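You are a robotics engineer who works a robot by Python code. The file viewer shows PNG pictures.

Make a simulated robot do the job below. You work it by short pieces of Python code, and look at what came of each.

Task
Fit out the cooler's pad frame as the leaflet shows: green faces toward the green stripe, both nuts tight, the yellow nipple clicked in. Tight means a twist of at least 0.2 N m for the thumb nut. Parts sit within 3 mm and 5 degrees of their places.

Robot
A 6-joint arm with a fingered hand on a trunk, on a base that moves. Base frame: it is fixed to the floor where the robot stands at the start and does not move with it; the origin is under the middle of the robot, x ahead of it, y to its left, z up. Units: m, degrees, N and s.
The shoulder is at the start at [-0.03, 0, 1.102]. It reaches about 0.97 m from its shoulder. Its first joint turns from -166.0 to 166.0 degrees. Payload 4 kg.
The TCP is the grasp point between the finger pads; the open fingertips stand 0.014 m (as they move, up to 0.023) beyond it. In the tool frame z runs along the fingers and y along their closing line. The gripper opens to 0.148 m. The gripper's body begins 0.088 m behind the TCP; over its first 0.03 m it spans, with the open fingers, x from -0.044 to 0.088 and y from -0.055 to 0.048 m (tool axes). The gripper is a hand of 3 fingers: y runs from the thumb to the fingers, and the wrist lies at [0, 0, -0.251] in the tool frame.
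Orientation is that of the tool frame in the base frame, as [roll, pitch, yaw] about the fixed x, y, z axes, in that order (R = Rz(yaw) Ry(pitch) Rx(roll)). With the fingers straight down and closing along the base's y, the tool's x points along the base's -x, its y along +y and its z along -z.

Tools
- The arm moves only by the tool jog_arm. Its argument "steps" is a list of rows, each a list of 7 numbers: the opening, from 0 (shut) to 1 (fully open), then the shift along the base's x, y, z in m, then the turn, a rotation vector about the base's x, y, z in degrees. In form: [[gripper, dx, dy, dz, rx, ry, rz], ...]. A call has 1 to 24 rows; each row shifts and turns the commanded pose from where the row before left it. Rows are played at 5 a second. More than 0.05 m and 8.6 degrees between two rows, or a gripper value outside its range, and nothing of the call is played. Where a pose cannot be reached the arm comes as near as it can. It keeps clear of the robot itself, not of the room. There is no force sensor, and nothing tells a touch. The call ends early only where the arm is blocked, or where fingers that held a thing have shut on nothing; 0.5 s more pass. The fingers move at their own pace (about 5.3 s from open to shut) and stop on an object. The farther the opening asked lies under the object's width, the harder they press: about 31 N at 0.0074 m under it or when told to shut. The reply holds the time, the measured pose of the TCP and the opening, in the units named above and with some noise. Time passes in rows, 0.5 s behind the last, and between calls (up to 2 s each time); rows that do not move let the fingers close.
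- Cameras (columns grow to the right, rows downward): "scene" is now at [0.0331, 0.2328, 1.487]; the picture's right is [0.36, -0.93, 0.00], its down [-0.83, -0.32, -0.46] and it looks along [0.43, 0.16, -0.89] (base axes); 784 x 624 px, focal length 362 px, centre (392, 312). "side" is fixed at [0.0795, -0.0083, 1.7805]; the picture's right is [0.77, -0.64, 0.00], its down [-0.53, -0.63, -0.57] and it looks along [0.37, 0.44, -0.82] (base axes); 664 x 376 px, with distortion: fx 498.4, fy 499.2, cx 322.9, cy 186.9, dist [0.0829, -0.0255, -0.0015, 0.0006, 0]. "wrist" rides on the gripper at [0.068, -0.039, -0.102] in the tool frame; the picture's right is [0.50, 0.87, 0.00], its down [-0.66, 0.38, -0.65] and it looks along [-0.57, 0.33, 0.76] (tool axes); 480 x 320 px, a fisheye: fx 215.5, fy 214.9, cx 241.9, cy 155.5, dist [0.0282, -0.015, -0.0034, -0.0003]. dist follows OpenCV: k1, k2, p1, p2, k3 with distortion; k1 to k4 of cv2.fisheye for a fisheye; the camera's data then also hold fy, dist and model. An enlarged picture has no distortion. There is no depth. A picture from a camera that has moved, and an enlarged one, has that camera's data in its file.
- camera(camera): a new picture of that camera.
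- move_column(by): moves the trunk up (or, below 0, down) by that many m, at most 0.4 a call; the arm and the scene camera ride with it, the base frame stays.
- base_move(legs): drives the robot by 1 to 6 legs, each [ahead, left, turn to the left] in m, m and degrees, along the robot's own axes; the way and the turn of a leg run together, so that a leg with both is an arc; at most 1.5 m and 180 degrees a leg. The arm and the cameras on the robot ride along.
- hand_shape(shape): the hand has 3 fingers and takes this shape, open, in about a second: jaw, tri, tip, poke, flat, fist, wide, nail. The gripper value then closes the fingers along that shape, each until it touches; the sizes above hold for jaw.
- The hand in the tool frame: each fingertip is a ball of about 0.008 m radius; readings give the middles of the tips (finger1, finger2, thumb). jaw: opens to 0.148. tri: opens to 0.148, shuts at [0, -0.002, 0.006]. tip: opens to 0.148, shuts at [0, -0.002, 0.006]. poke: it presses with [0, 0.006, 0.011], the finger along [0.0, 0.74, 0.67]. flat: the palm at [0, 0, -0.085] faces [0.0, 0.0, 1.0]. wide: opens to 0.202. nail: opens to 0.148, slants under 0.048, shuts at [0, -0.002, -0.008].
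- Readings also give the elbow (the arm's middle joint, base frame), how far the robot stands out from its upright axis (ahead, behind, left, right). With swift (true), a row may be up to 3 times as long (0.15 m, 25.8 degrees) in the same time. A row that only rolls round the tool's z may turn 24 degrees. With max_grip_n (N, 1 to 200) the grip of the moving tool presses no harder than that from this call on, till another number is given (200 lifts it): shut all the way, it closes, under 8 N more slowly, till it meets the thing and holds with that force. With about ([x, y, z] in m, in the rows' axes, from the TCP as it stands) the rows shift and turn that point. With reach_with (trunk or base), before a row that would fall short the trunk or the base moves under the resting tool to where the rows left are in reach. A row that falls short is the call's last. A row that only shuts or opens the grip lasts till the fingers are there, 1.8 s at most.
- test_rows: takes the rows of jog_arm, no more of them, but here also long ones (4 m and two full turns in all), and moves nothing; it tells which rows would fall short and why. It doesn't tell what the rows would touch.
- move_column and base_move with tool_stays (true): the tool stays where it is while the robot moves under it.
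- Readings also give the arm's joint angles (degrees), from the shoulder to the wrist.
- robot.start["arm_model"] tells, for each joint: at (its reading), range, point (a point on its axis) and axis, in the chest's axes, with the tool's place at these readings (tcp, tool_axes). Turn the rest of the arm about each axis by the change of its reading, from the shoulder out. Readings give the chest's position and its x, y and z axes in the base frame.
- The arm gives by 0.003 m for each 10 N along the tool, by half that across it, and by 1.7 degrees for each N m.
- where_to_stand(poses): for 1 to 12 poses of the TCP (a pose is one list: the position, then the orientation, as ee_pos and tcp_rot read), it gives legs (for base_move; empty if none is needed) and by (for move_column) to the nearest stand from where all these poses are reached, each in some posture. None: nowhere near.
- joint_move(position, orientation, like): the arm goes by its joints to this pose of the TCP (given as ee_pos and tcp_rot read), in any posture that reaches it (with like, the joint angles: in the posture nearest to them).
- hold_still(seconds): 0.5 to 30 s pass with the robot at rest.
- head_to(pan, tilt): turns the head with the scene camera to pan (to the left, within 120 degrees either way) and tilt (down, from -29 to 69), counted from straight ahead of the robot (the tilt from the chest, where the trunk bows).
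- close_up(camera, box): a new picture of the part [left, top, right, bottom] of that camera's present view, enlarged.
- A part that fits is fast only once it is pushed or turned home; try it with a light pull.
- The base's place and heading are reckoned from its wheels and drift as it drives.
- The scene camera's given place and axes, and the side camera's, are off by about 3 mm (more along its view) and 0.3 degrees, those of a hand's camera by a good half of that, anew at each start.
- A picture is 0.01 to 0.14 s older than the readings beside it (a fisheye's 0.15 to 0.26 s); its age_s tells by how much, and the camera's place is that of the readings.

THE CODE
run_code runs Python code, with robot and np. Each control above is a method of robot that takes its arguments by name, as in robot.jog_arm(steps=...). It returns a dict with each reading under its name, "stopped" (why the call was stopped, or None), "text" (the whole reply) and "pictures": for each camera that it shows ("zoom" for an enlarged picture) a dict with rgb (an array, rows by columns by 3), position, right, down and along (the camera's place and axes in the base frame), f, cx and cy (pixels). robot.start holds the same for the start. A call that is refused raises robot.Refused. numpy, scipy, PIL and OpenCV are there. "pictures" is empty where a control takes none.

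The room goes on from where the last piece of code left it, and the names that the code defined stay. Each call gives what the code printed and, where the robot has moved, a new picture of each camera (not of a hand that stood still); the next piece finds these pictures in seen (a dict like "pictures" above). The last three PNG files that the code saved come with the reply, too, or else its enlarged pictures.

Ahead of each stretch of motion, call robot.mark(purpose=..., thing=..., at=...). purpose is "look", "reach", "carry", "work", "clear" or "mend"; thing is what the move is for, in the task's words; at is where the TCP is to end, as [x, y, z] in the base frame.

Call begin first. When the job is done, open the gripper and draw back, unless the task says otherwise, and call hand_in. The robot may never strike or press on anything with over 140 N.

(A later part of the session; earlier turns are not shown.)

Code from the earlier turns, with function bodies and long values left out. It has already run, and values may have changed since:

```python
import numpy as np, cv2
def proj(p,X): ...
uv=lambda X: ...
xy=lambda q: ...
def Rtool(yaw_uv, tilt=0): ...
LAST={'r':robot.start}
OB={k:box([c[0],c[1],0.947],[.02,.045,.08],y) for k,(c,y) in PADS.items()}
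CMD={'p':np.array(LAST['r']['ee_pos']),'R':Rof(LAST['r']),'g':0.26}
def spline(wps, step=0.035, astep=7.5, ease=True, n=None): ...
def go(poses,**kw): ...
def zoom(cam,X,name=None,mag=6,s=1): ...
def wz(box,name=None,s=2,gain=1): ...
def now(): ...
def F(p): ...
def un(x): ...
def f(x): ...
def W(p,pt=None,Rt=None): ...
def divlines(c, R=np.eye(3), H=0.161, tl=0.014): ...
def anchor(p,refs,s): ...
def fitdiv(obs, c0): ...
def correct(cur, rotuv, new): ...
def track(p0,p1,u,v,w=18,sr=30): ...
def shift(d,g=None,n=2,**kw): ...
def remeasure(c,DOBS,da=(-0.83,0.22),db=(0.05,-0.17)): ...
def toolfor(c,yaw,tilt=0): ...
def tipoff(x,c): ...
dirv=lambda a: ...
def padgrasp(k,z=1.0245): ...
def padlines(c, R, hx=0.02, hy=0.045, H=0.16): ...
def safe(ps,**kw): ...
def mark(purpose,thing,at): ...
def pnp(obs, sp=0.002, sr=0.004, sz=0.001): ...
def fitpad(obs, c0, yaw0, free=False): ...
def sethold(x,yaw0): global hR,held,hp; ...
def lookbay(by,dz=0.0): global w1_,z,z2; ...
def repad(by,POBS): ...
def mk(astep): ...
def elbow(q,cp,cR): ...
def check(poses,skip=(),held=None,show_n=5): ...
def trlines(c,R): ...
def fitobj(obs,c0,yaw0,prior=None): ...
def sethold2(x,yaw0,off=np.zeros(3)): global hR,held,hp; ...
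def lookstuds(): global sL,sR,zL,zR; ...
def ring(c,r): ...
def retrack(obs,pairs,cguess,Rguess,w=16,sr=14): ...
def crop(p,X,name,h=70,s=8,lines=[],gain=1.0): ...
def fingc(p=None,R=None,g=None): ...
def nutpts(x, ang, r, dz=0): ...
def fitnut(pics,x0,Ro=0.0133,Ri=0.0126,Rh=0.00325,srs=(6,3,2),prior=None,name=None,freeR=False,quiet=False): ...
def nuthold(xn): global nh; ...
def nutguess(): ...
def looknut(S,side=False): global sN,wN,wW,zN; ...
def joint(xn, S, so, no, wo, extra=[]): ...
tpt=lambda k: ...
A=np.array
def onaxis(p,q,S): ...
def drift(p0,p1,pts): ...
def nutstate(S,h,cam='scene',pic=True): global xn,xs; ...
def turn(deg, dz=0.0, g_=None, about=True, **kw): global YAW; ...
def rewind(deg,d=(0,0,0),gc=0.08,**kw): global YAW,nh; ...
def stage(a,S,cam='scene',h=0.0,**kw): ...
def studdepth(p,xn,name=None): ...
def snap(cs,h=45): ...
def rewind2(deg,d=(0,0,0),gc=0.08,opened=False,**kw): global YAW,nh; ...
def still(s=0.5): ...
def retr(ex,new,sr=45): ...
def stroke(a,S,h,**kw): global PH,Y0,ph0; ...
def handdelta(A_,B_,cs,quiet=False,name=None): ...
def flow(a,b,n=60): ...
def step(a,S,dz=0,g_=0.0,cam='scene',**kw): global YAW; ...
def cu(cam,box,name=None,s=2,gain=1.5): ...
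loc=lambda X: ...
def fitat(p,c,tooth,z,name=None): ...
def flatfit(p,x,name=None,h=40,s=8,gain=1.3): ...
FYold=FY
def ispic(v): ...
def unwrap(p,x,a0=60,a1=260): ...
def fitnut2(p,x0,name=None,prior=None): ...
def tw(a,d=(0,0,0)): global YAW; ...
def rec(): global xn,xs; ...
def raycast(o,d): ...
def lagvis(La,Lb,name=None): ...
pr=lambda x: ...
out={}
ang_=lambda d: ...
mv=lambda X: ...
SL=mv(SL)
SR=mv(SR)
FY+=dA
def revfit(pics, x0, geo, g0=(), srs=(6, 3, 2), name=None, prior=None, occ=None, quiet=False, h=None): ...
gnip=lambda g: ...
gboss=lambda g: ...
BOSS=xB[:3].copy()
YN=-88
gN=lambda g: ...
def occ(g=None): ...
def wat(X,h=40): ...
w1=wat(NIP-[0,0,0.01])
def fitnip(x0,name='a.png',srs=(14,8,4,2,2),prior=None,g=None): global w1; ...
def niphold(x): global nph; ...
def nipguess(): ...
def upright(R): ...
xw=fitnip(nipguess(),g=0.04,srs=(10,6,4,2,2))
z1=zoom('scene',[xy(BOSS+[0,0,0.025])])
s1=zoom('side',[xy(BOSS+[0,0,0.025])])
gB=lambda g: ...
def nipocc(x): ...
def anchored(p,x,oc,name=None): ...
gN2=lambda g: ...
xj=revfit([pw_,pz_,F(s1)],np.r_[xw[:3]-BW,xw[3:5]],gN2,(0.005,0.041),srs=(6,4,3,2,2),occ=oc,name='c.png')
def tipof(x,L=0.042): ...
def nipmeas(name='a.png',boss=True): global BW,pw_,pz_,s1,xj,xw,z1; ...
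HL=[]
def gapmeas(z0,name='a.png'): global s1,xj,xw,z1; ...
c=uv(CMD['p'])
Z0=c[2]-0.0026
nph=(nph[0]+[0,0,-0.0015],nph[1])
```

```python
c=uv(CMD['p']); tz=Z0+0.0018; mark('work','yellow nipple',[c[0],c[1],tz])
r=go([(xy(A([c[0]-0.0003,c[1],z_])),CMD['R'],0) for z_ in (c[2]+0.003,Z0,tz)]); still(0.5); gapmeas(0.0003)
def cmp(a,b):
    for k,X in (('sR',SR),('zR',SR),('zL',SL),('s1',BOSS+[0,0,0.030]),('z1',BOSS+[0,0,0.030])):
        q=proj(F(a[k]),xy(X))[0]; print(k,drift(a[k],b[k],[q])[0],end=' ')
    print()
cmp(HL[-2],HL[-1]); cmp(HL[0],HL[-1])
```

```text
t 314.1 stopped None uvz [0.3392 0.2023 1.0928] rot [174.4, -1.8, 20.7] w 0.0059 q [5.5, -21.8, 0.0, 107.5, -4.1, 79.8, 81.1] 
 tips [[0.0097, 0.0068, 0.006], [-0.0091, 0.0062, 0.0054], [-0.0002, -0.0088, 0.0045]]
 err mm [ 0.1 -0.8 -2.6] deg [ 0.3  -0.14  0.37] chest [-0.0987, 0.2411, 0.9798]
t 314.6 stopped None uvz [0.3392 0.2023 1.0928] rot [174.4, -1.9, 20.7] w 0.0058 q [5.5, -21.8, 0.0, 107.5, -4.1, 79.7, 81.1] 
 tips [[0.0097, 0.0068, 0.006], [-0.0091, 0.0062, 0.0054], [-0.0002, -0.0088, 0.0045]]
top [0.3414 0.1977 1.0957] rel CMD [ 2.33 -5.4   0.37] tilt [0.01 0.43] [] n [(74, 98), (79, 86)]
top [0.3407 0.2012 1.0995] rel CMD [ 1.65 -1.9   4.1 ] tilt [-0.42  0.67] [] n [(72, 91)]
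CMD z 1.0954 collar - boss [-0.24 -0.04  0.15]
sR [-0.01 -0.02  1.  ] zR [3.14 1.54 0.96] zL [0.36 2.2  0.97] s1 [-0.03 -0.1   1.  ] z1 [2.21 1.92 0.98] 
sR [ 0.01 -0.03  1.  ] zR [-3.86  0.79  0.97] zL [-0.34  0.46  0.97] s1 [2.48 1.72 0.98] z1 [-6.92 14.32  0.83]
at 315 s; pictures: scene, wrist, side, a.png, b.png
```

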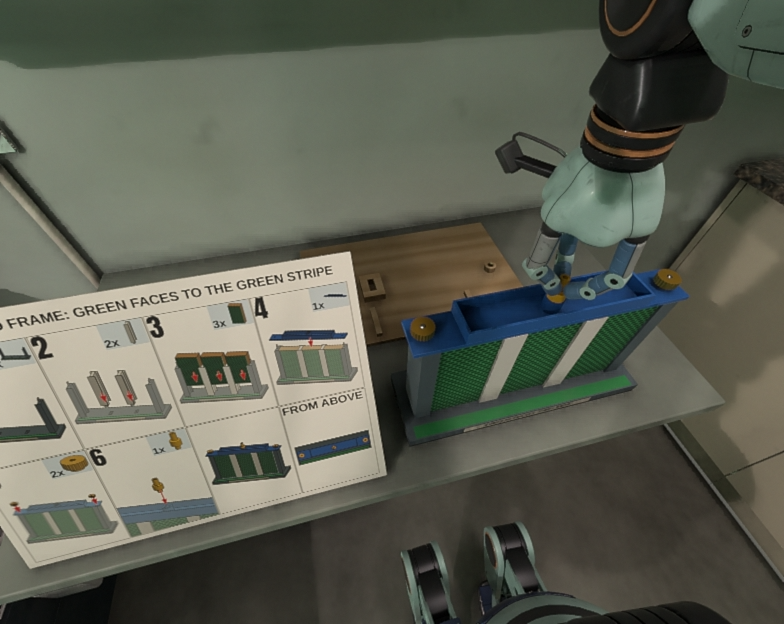

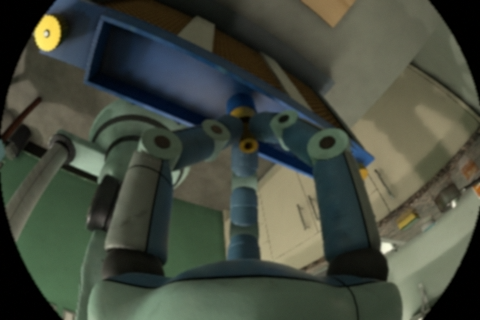

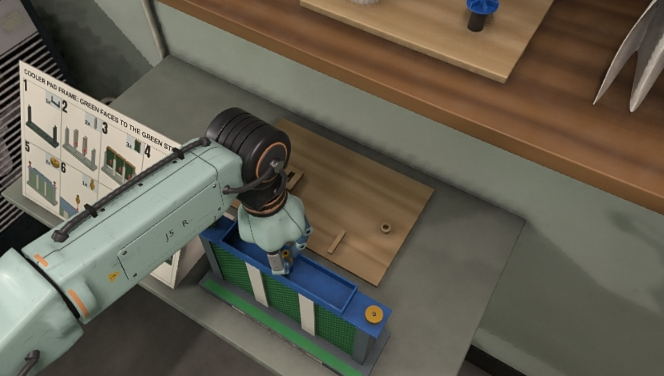

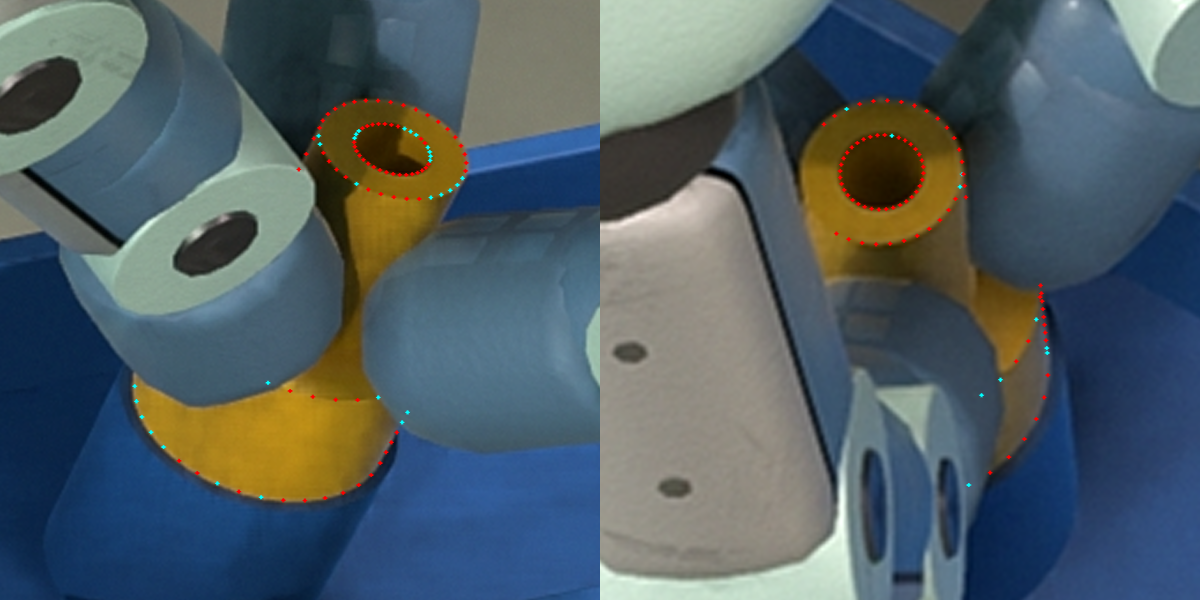

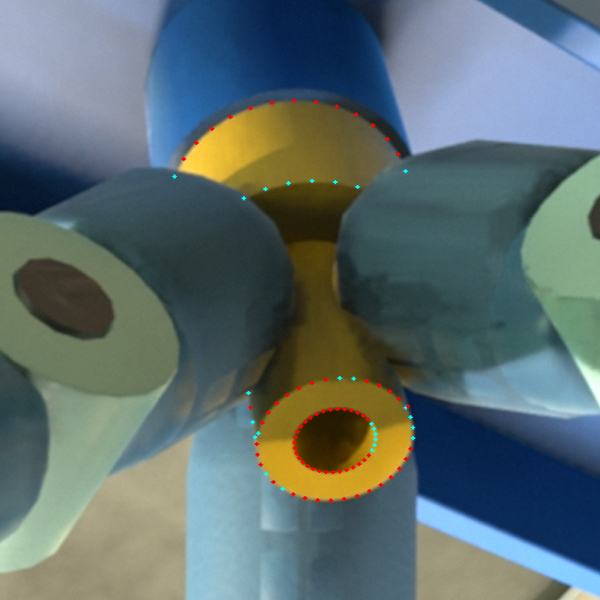

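```python
c=uv(CMD['p']); mark('work','yellow nipple',c+[0,0,0.0013])
r=go([(xy(c+[0,0,0.0013]),CMD['R'],0)]); still(0.5); gapmeas(0.0003); cmp(HL[1],HL[-1])
```

```text
t 315.0 stopped None uvz [0.3394 0.2025 1.0933] rot [174.4, -1.8, 20.7] w 0.0058 q [5.3, -21.8, 0.0, 107.3, -4.2, 79.9, 81.2] 
 tips [[0.0097, 0.0068, 0.006], [-0.0104, 0.0061, 0.0059], [-0.0002, -0.0088, 0.0045]]
 err mm [ 0.3 -0.5 -3.4] deg [ 0.3  -0.14  0.37] chest [-0.0987, 0.2409, 0.9798]
t 315.5 stopped None uvz [0.3394 0.2023 1.0933] rot [174.4, -1.8, 20.7] w 0.0063 q [5.4, -21.7, 0.0, 107.3, -4.2, 79.9, 81.2] 
 tips [[0.0105, 0.0061, 0.0062], [-0.0104, 0.0061, 0.0059], [-0.0002, -0.0088, 0.0045]]
top [0.3415 0.1978 1.0956] rel CMD [ 2.44 -5.24 -1.1 ] tilt [-0.15  0.27] [] n [(80, 97), (81, 82)]
top [0.3405 0.2012 1.1003] rel CMD [ 1.38 -1.89  3.59] tilt [-0.58  0.55] [] n [(76, 88)]
CMD z 1.0967 collar - boss [-0.05  0.04 -0.02]
sR [ 0.01 -0.02  1.  ] zR [6.28 0.92 0.93] zL [-0.62  2.98  0.96] s1 [-0.29 -0.22  0.99] z1 [-0.21  2.15  0.96]
at 316 s; pictures: scene, wrist, side, a.png, b.png
```

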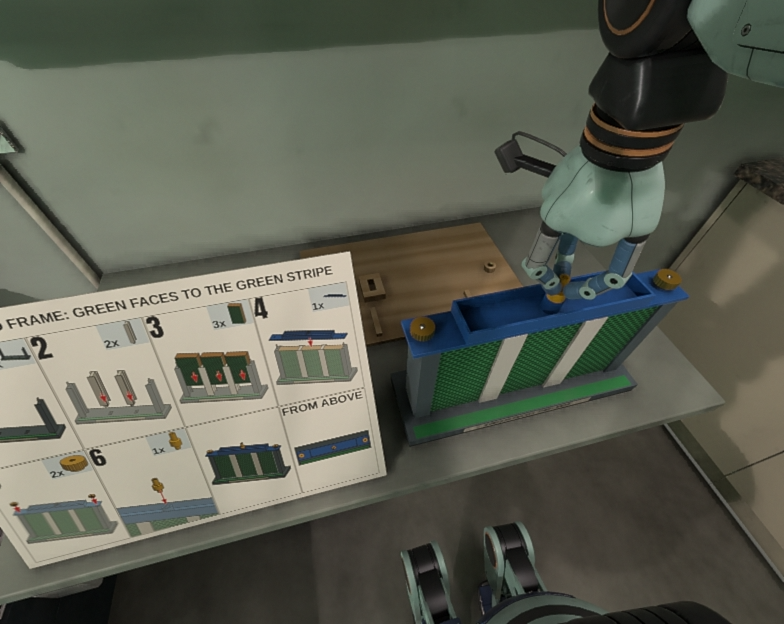

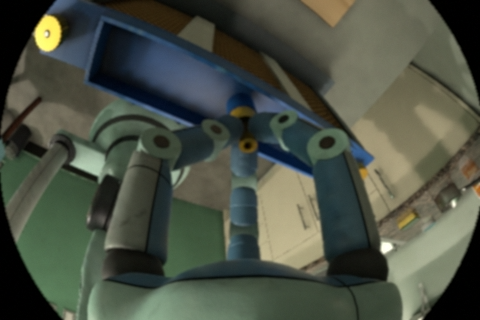

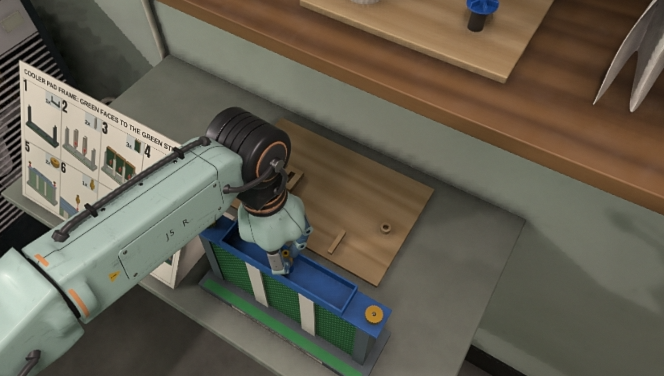

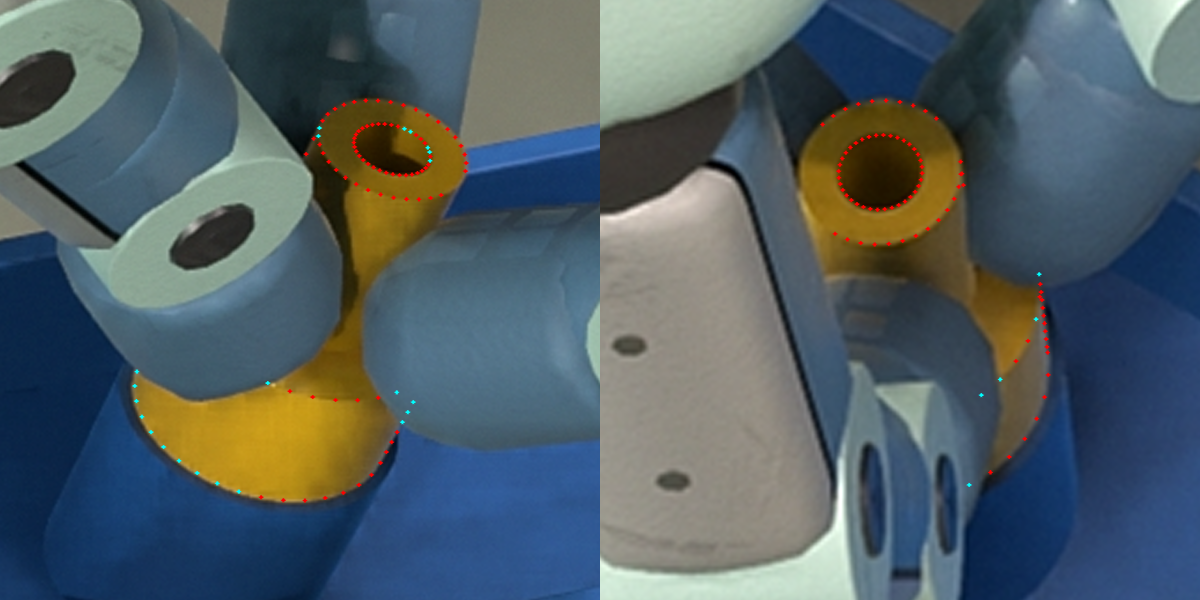

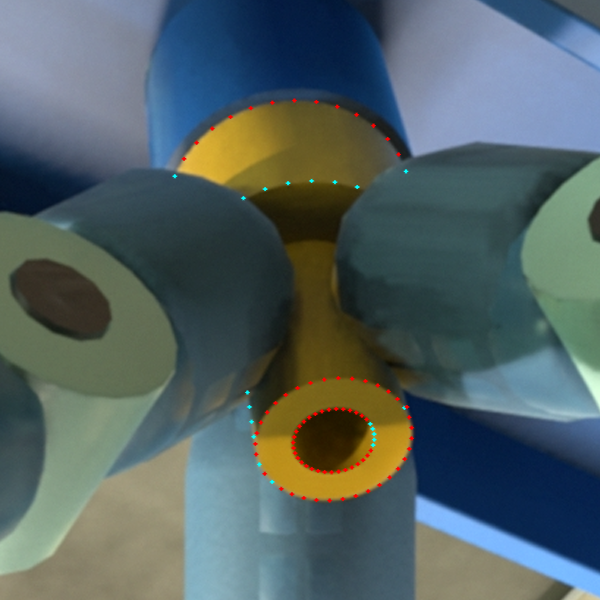

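```python
OB['nip']=(BOSS+[0,0,0.021],A([0.0055,0.0055,0.009]),np.eye(3))
c=uv(CMD['p']); end=A([0.265,0.17,1.175]); R0=CMD['R']
ps=[(CMD['p'],R0,0.2)]+spline([(c+[-0.002,0,0.028],R0,0.3,0.016),(end,Rtool(YN),0.45)])
ok=safe(ps,show_n=6)
if ok:
    mark('clear','yellow nipple',end); r=go(ps); still(0.5)
    f1=cu('scene',[380,235,700,465],'a.png',s=1.7,gain=1.3)
    f2=cu('side',[180,195,410,376],'b.png',s=2,gain=1.3)
    f3=wz([60,0,420,200],'c.png',s=2.5,gain=1.3)
```

```text
clear [('nip', (0.0038, 0)), ('tbox', (0.0163, 0)), ('boss', (0.0187, 0)), ('plate', (0.0343, 0)), ('e1', (0.0416, 0)), ('pM', (0.0417, 0))]
q [  5. -27.  99.  -5.  81.  60.] [ 27. -22. 107.   5.  98.  82.] end [ 27. -27.  99.   5.  98.  60.]
7 every row is in reach
max step 0.0383 2.02
t 318.2 stopped None uvz [0.2629 0.1707 1.1757] rot [-179.7, -0.3, 20.4] w 0.0666 q [27.7, -27.8, 0.0, 99.3, 5.9, 97.8, 59.7] 
 tips [[0.0354, 0.0192, 0.0058], [-0.0358, 0.0201, 0.0055], [-0.0002, -0.0404, 0.0065]]
 err mm [-2.1  0.7  0.7] deg [ 0.31 -0.29  0.18] chest [-0.0989, 0.2411, 0.9798]
t 318.7 stopped None uvz [0.2639 0.1701 1.176 ] rot [-179.8, -0.2, 20.4] w 0.0666 q [27.6, -27.7, 0.0, 99.2, 5.9, 97.8, 59.8] 
 tips [[0.0354, 0.0192, 0.0058], [-0.0358, 0.0201, 0.0055], [-0.0002, -0.0404, 0.0065]]
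at 319 s; pictures: scene, wrist, side, a.png, b.png, c.png
```

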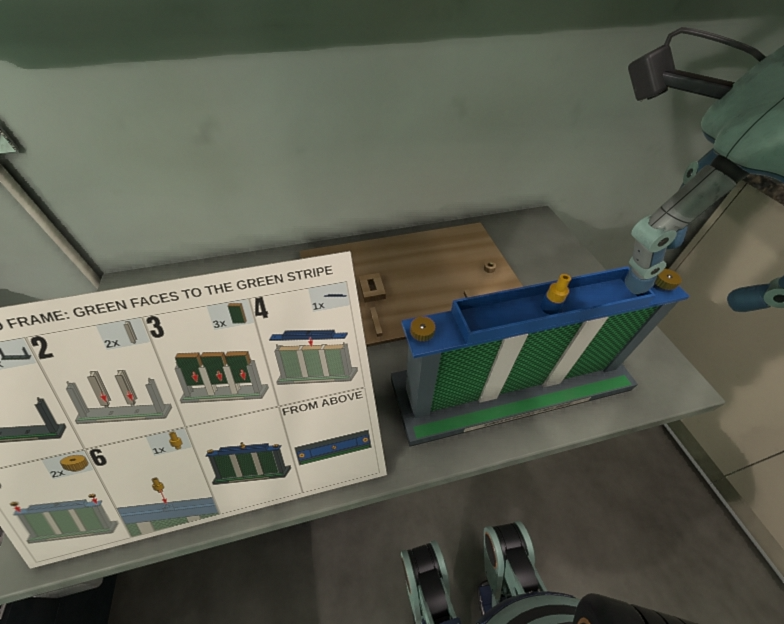

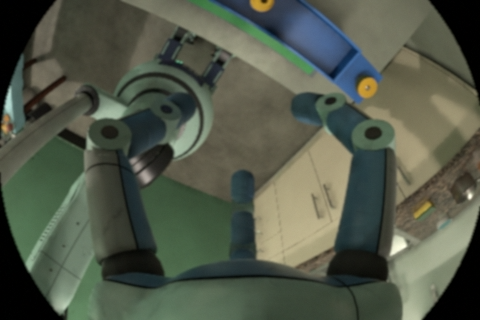

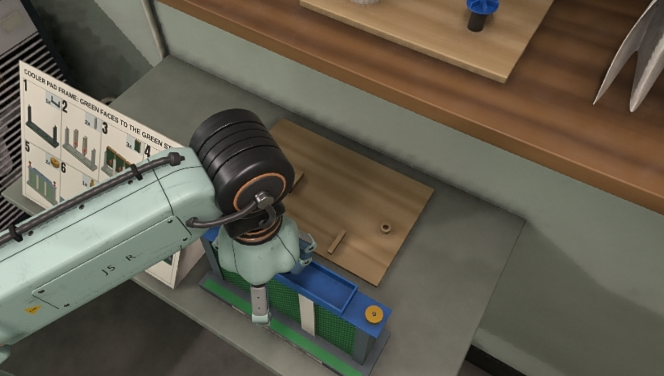

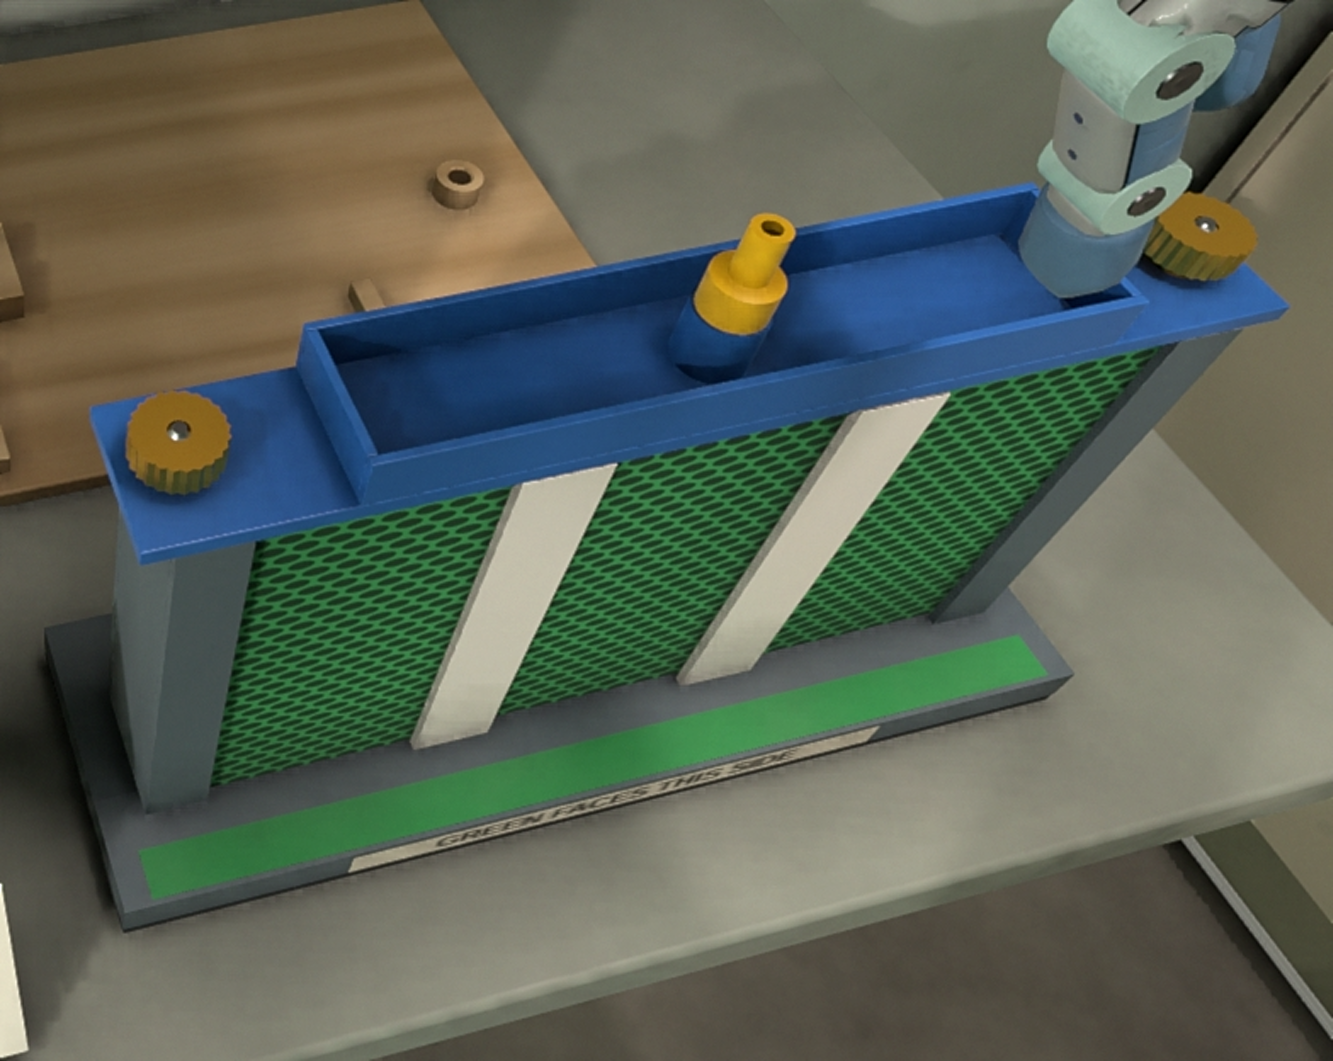

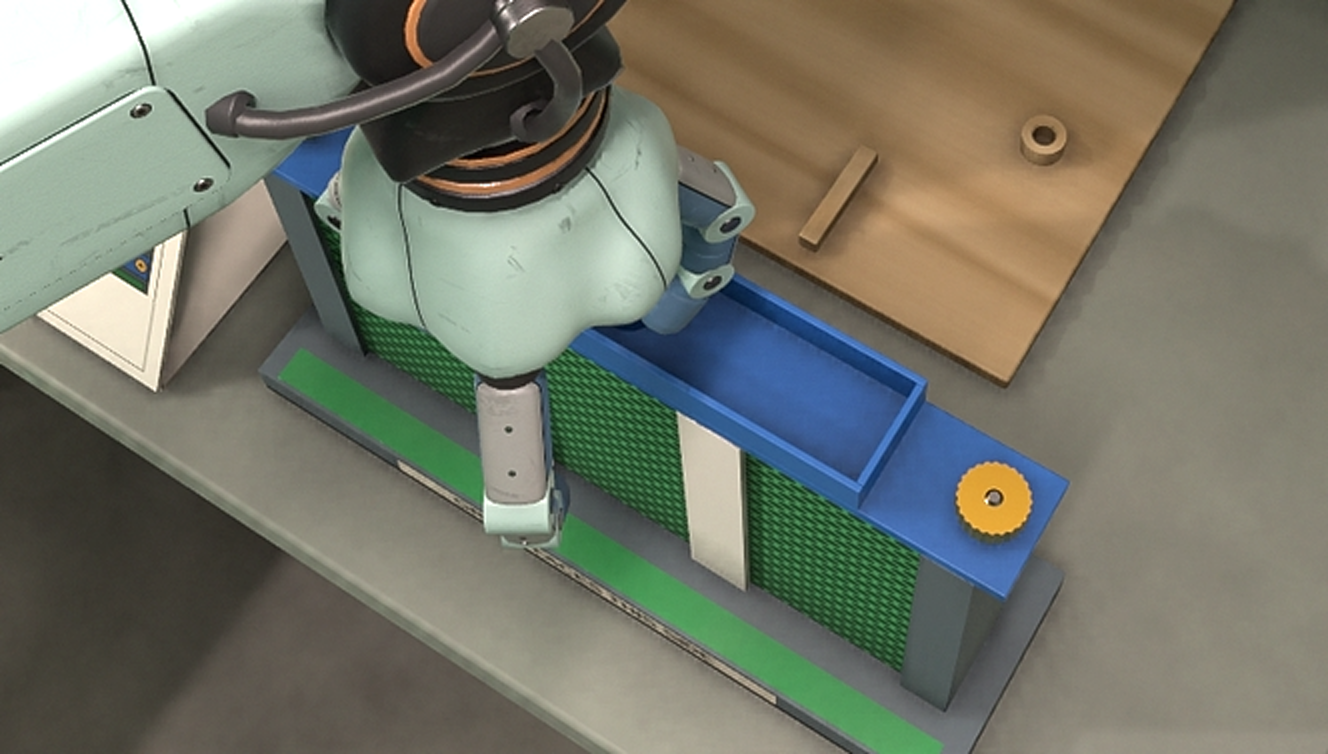

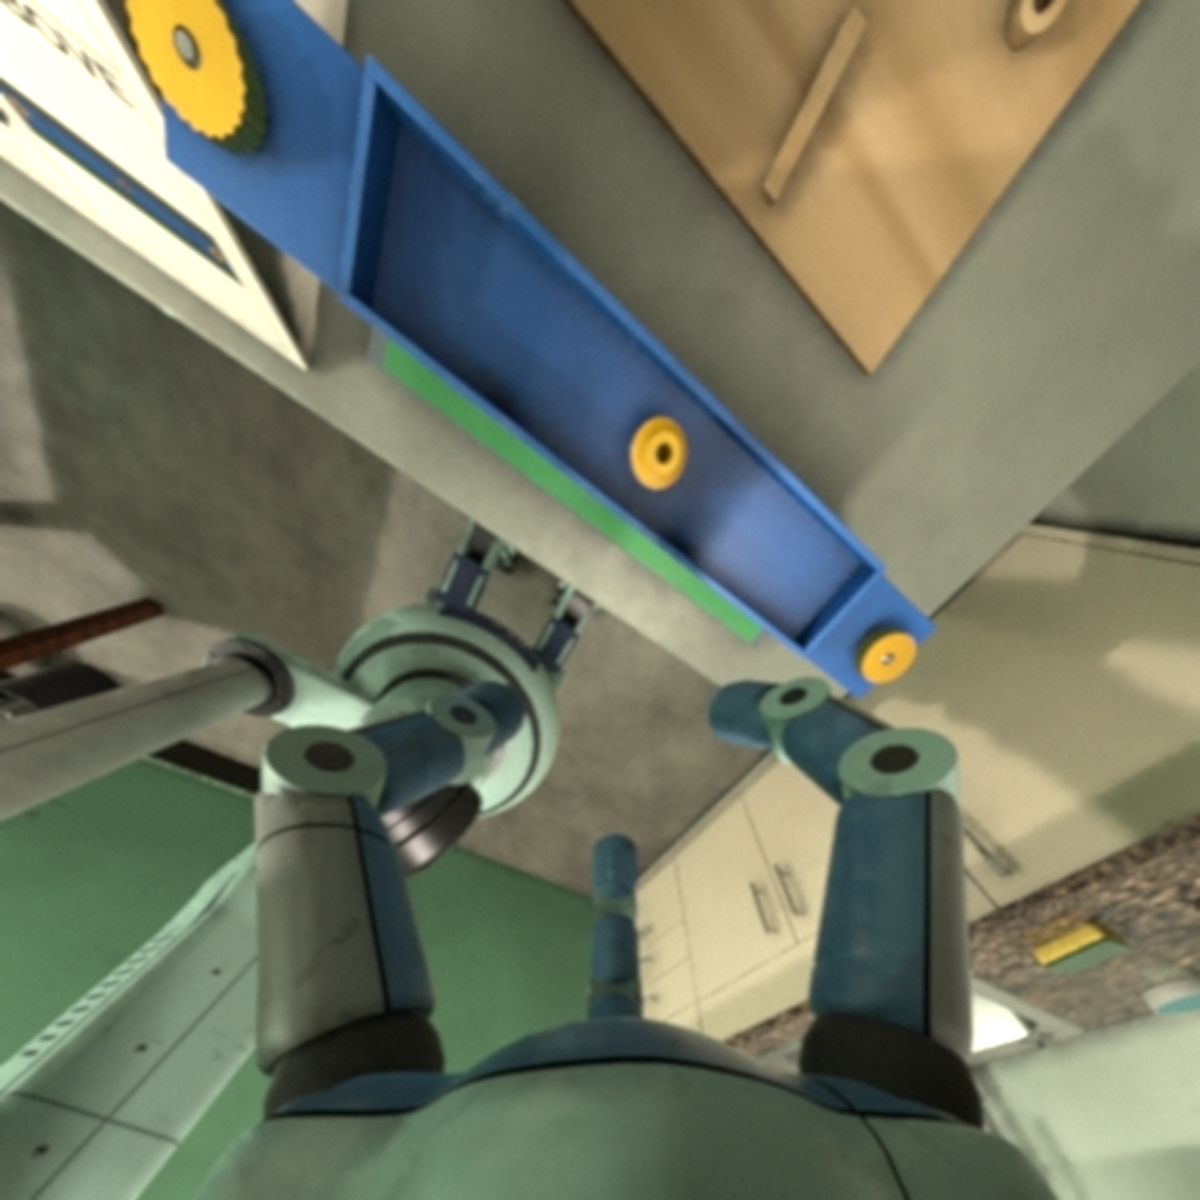

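```python
z1=zoom('scene',[xy(BOSS+[0,0,0.015])]); pz_,bz=anchored(F(z1),np.r_[BOSS+[0,0,0.03],0,0],[])
xf=revfit([F(z1)],np.r_[BOSS+[0,0,0.030],0,0],gN,srs=(5,3,2,2),name='a.png',prior=lambda x:[(x[2]-BOSS[2]-0.030)/0.0003])
print('collar - boss mm',((tipof(xf,0.030)-BOSS)*1000).round(2))
o2={}
for nm,cam,S in (('zL','scene',SL),('zR','scene',SR),('sR','side',SR)):
    p_=F(zoom(cam,[xy(S)])); o2[nm]=fitnut2(p_,out[nm],'b.png' if nm=='zR' else None,prior=pr); print(nm,'phase',np.degrees(o2[nm][5])%15,'before',np.degrees(out[nm][5])%15)
print('trough off centre mm',((BOSS-(SL+SR)/2)[:2]*1000).round(2))
print('frame moved from start mm',(((SL+SR)/2)[:2]-A([0.3485,0.1915]))*1000,'turned',FY-FYold)
check([(CMD['p'],CMD['R'],CMD['g'])])
```

```text
top [0.3417 0.1973 1.0661] rel CMD [  76.68   27.3  -108.89] tilt [-0.  0.] [] n [(19, 29)]
top [0.3413 0.1977 1.0959] rel CMD [ 76.32  27.74 -79.08] tilt [0.51 0.32] [] n [(135, 150)]
collar - boss mm [-0.29  0.3   0.33]
nut [0.3405 0.3564 1.061 ] rel CMD mm [  75.47  186.38 -113.96] tilt [-0.17 -0.01] phase 21.57 R [13.5  12.83  3.26] n [54]
zL phase 6.574398723405409 before 6.351551603720882
nut [0.341  0.0417 1.0608] rel CMD mm [  75.98 -128.33 -114.23] tilt [-0.11 -0.07] phase -4.92 R [13.5  12.79  3.25] n [48]
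zR phase 10.076024821201472 before 10.001057397028312
nut [0.341  0.0412 1.0609] rel CMD mm [  75.98 -128.84 -114.11] tilt [ 0.26 -0.55] phase 24.97 R [13.5  12.82  3.24] n [72]
sR phase 9.96674967287472 before 9.79939678097085
trough off centre mm [ 0.35 -1.02]
frame moved from start mm [-7.4114  7.231 ] turned -4.92371096019485
clear [('nip', (0.0824, 0)), ('tbox', (0.0979, 0)), ('boss', (0.1051, 0)), ('shelf', (0.1146, 0)), ('plate', (0.1157, 0))]
q [ 27. -27.  99.   5.  98.  60.] [ 27. -27.  99.   5.  98.  60.] end [ 27. -27.  99.   5.  98.  60.]
at 319 s; pictures: a.png, b.png
```

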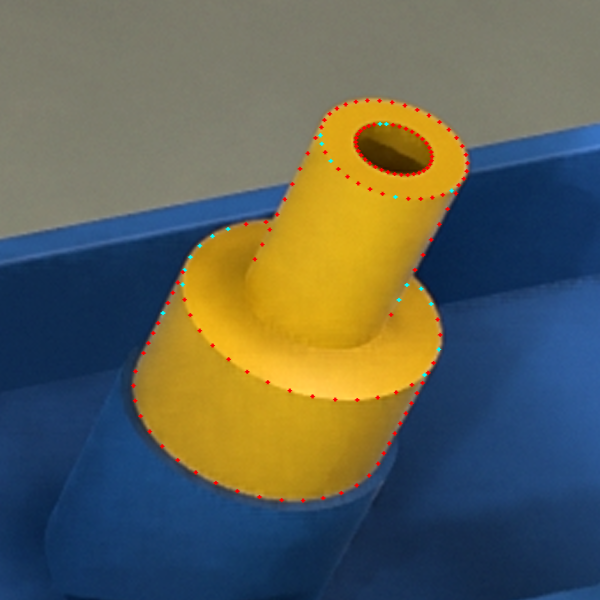

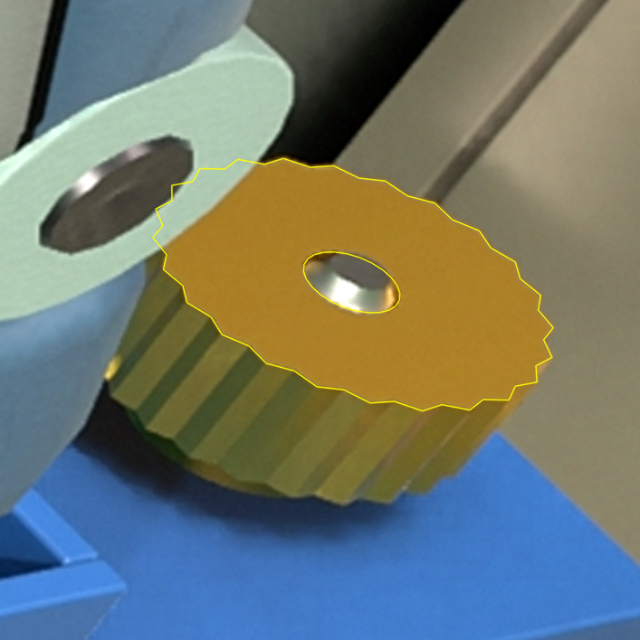

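Request:
hand_in()

```text
Handed in.
```

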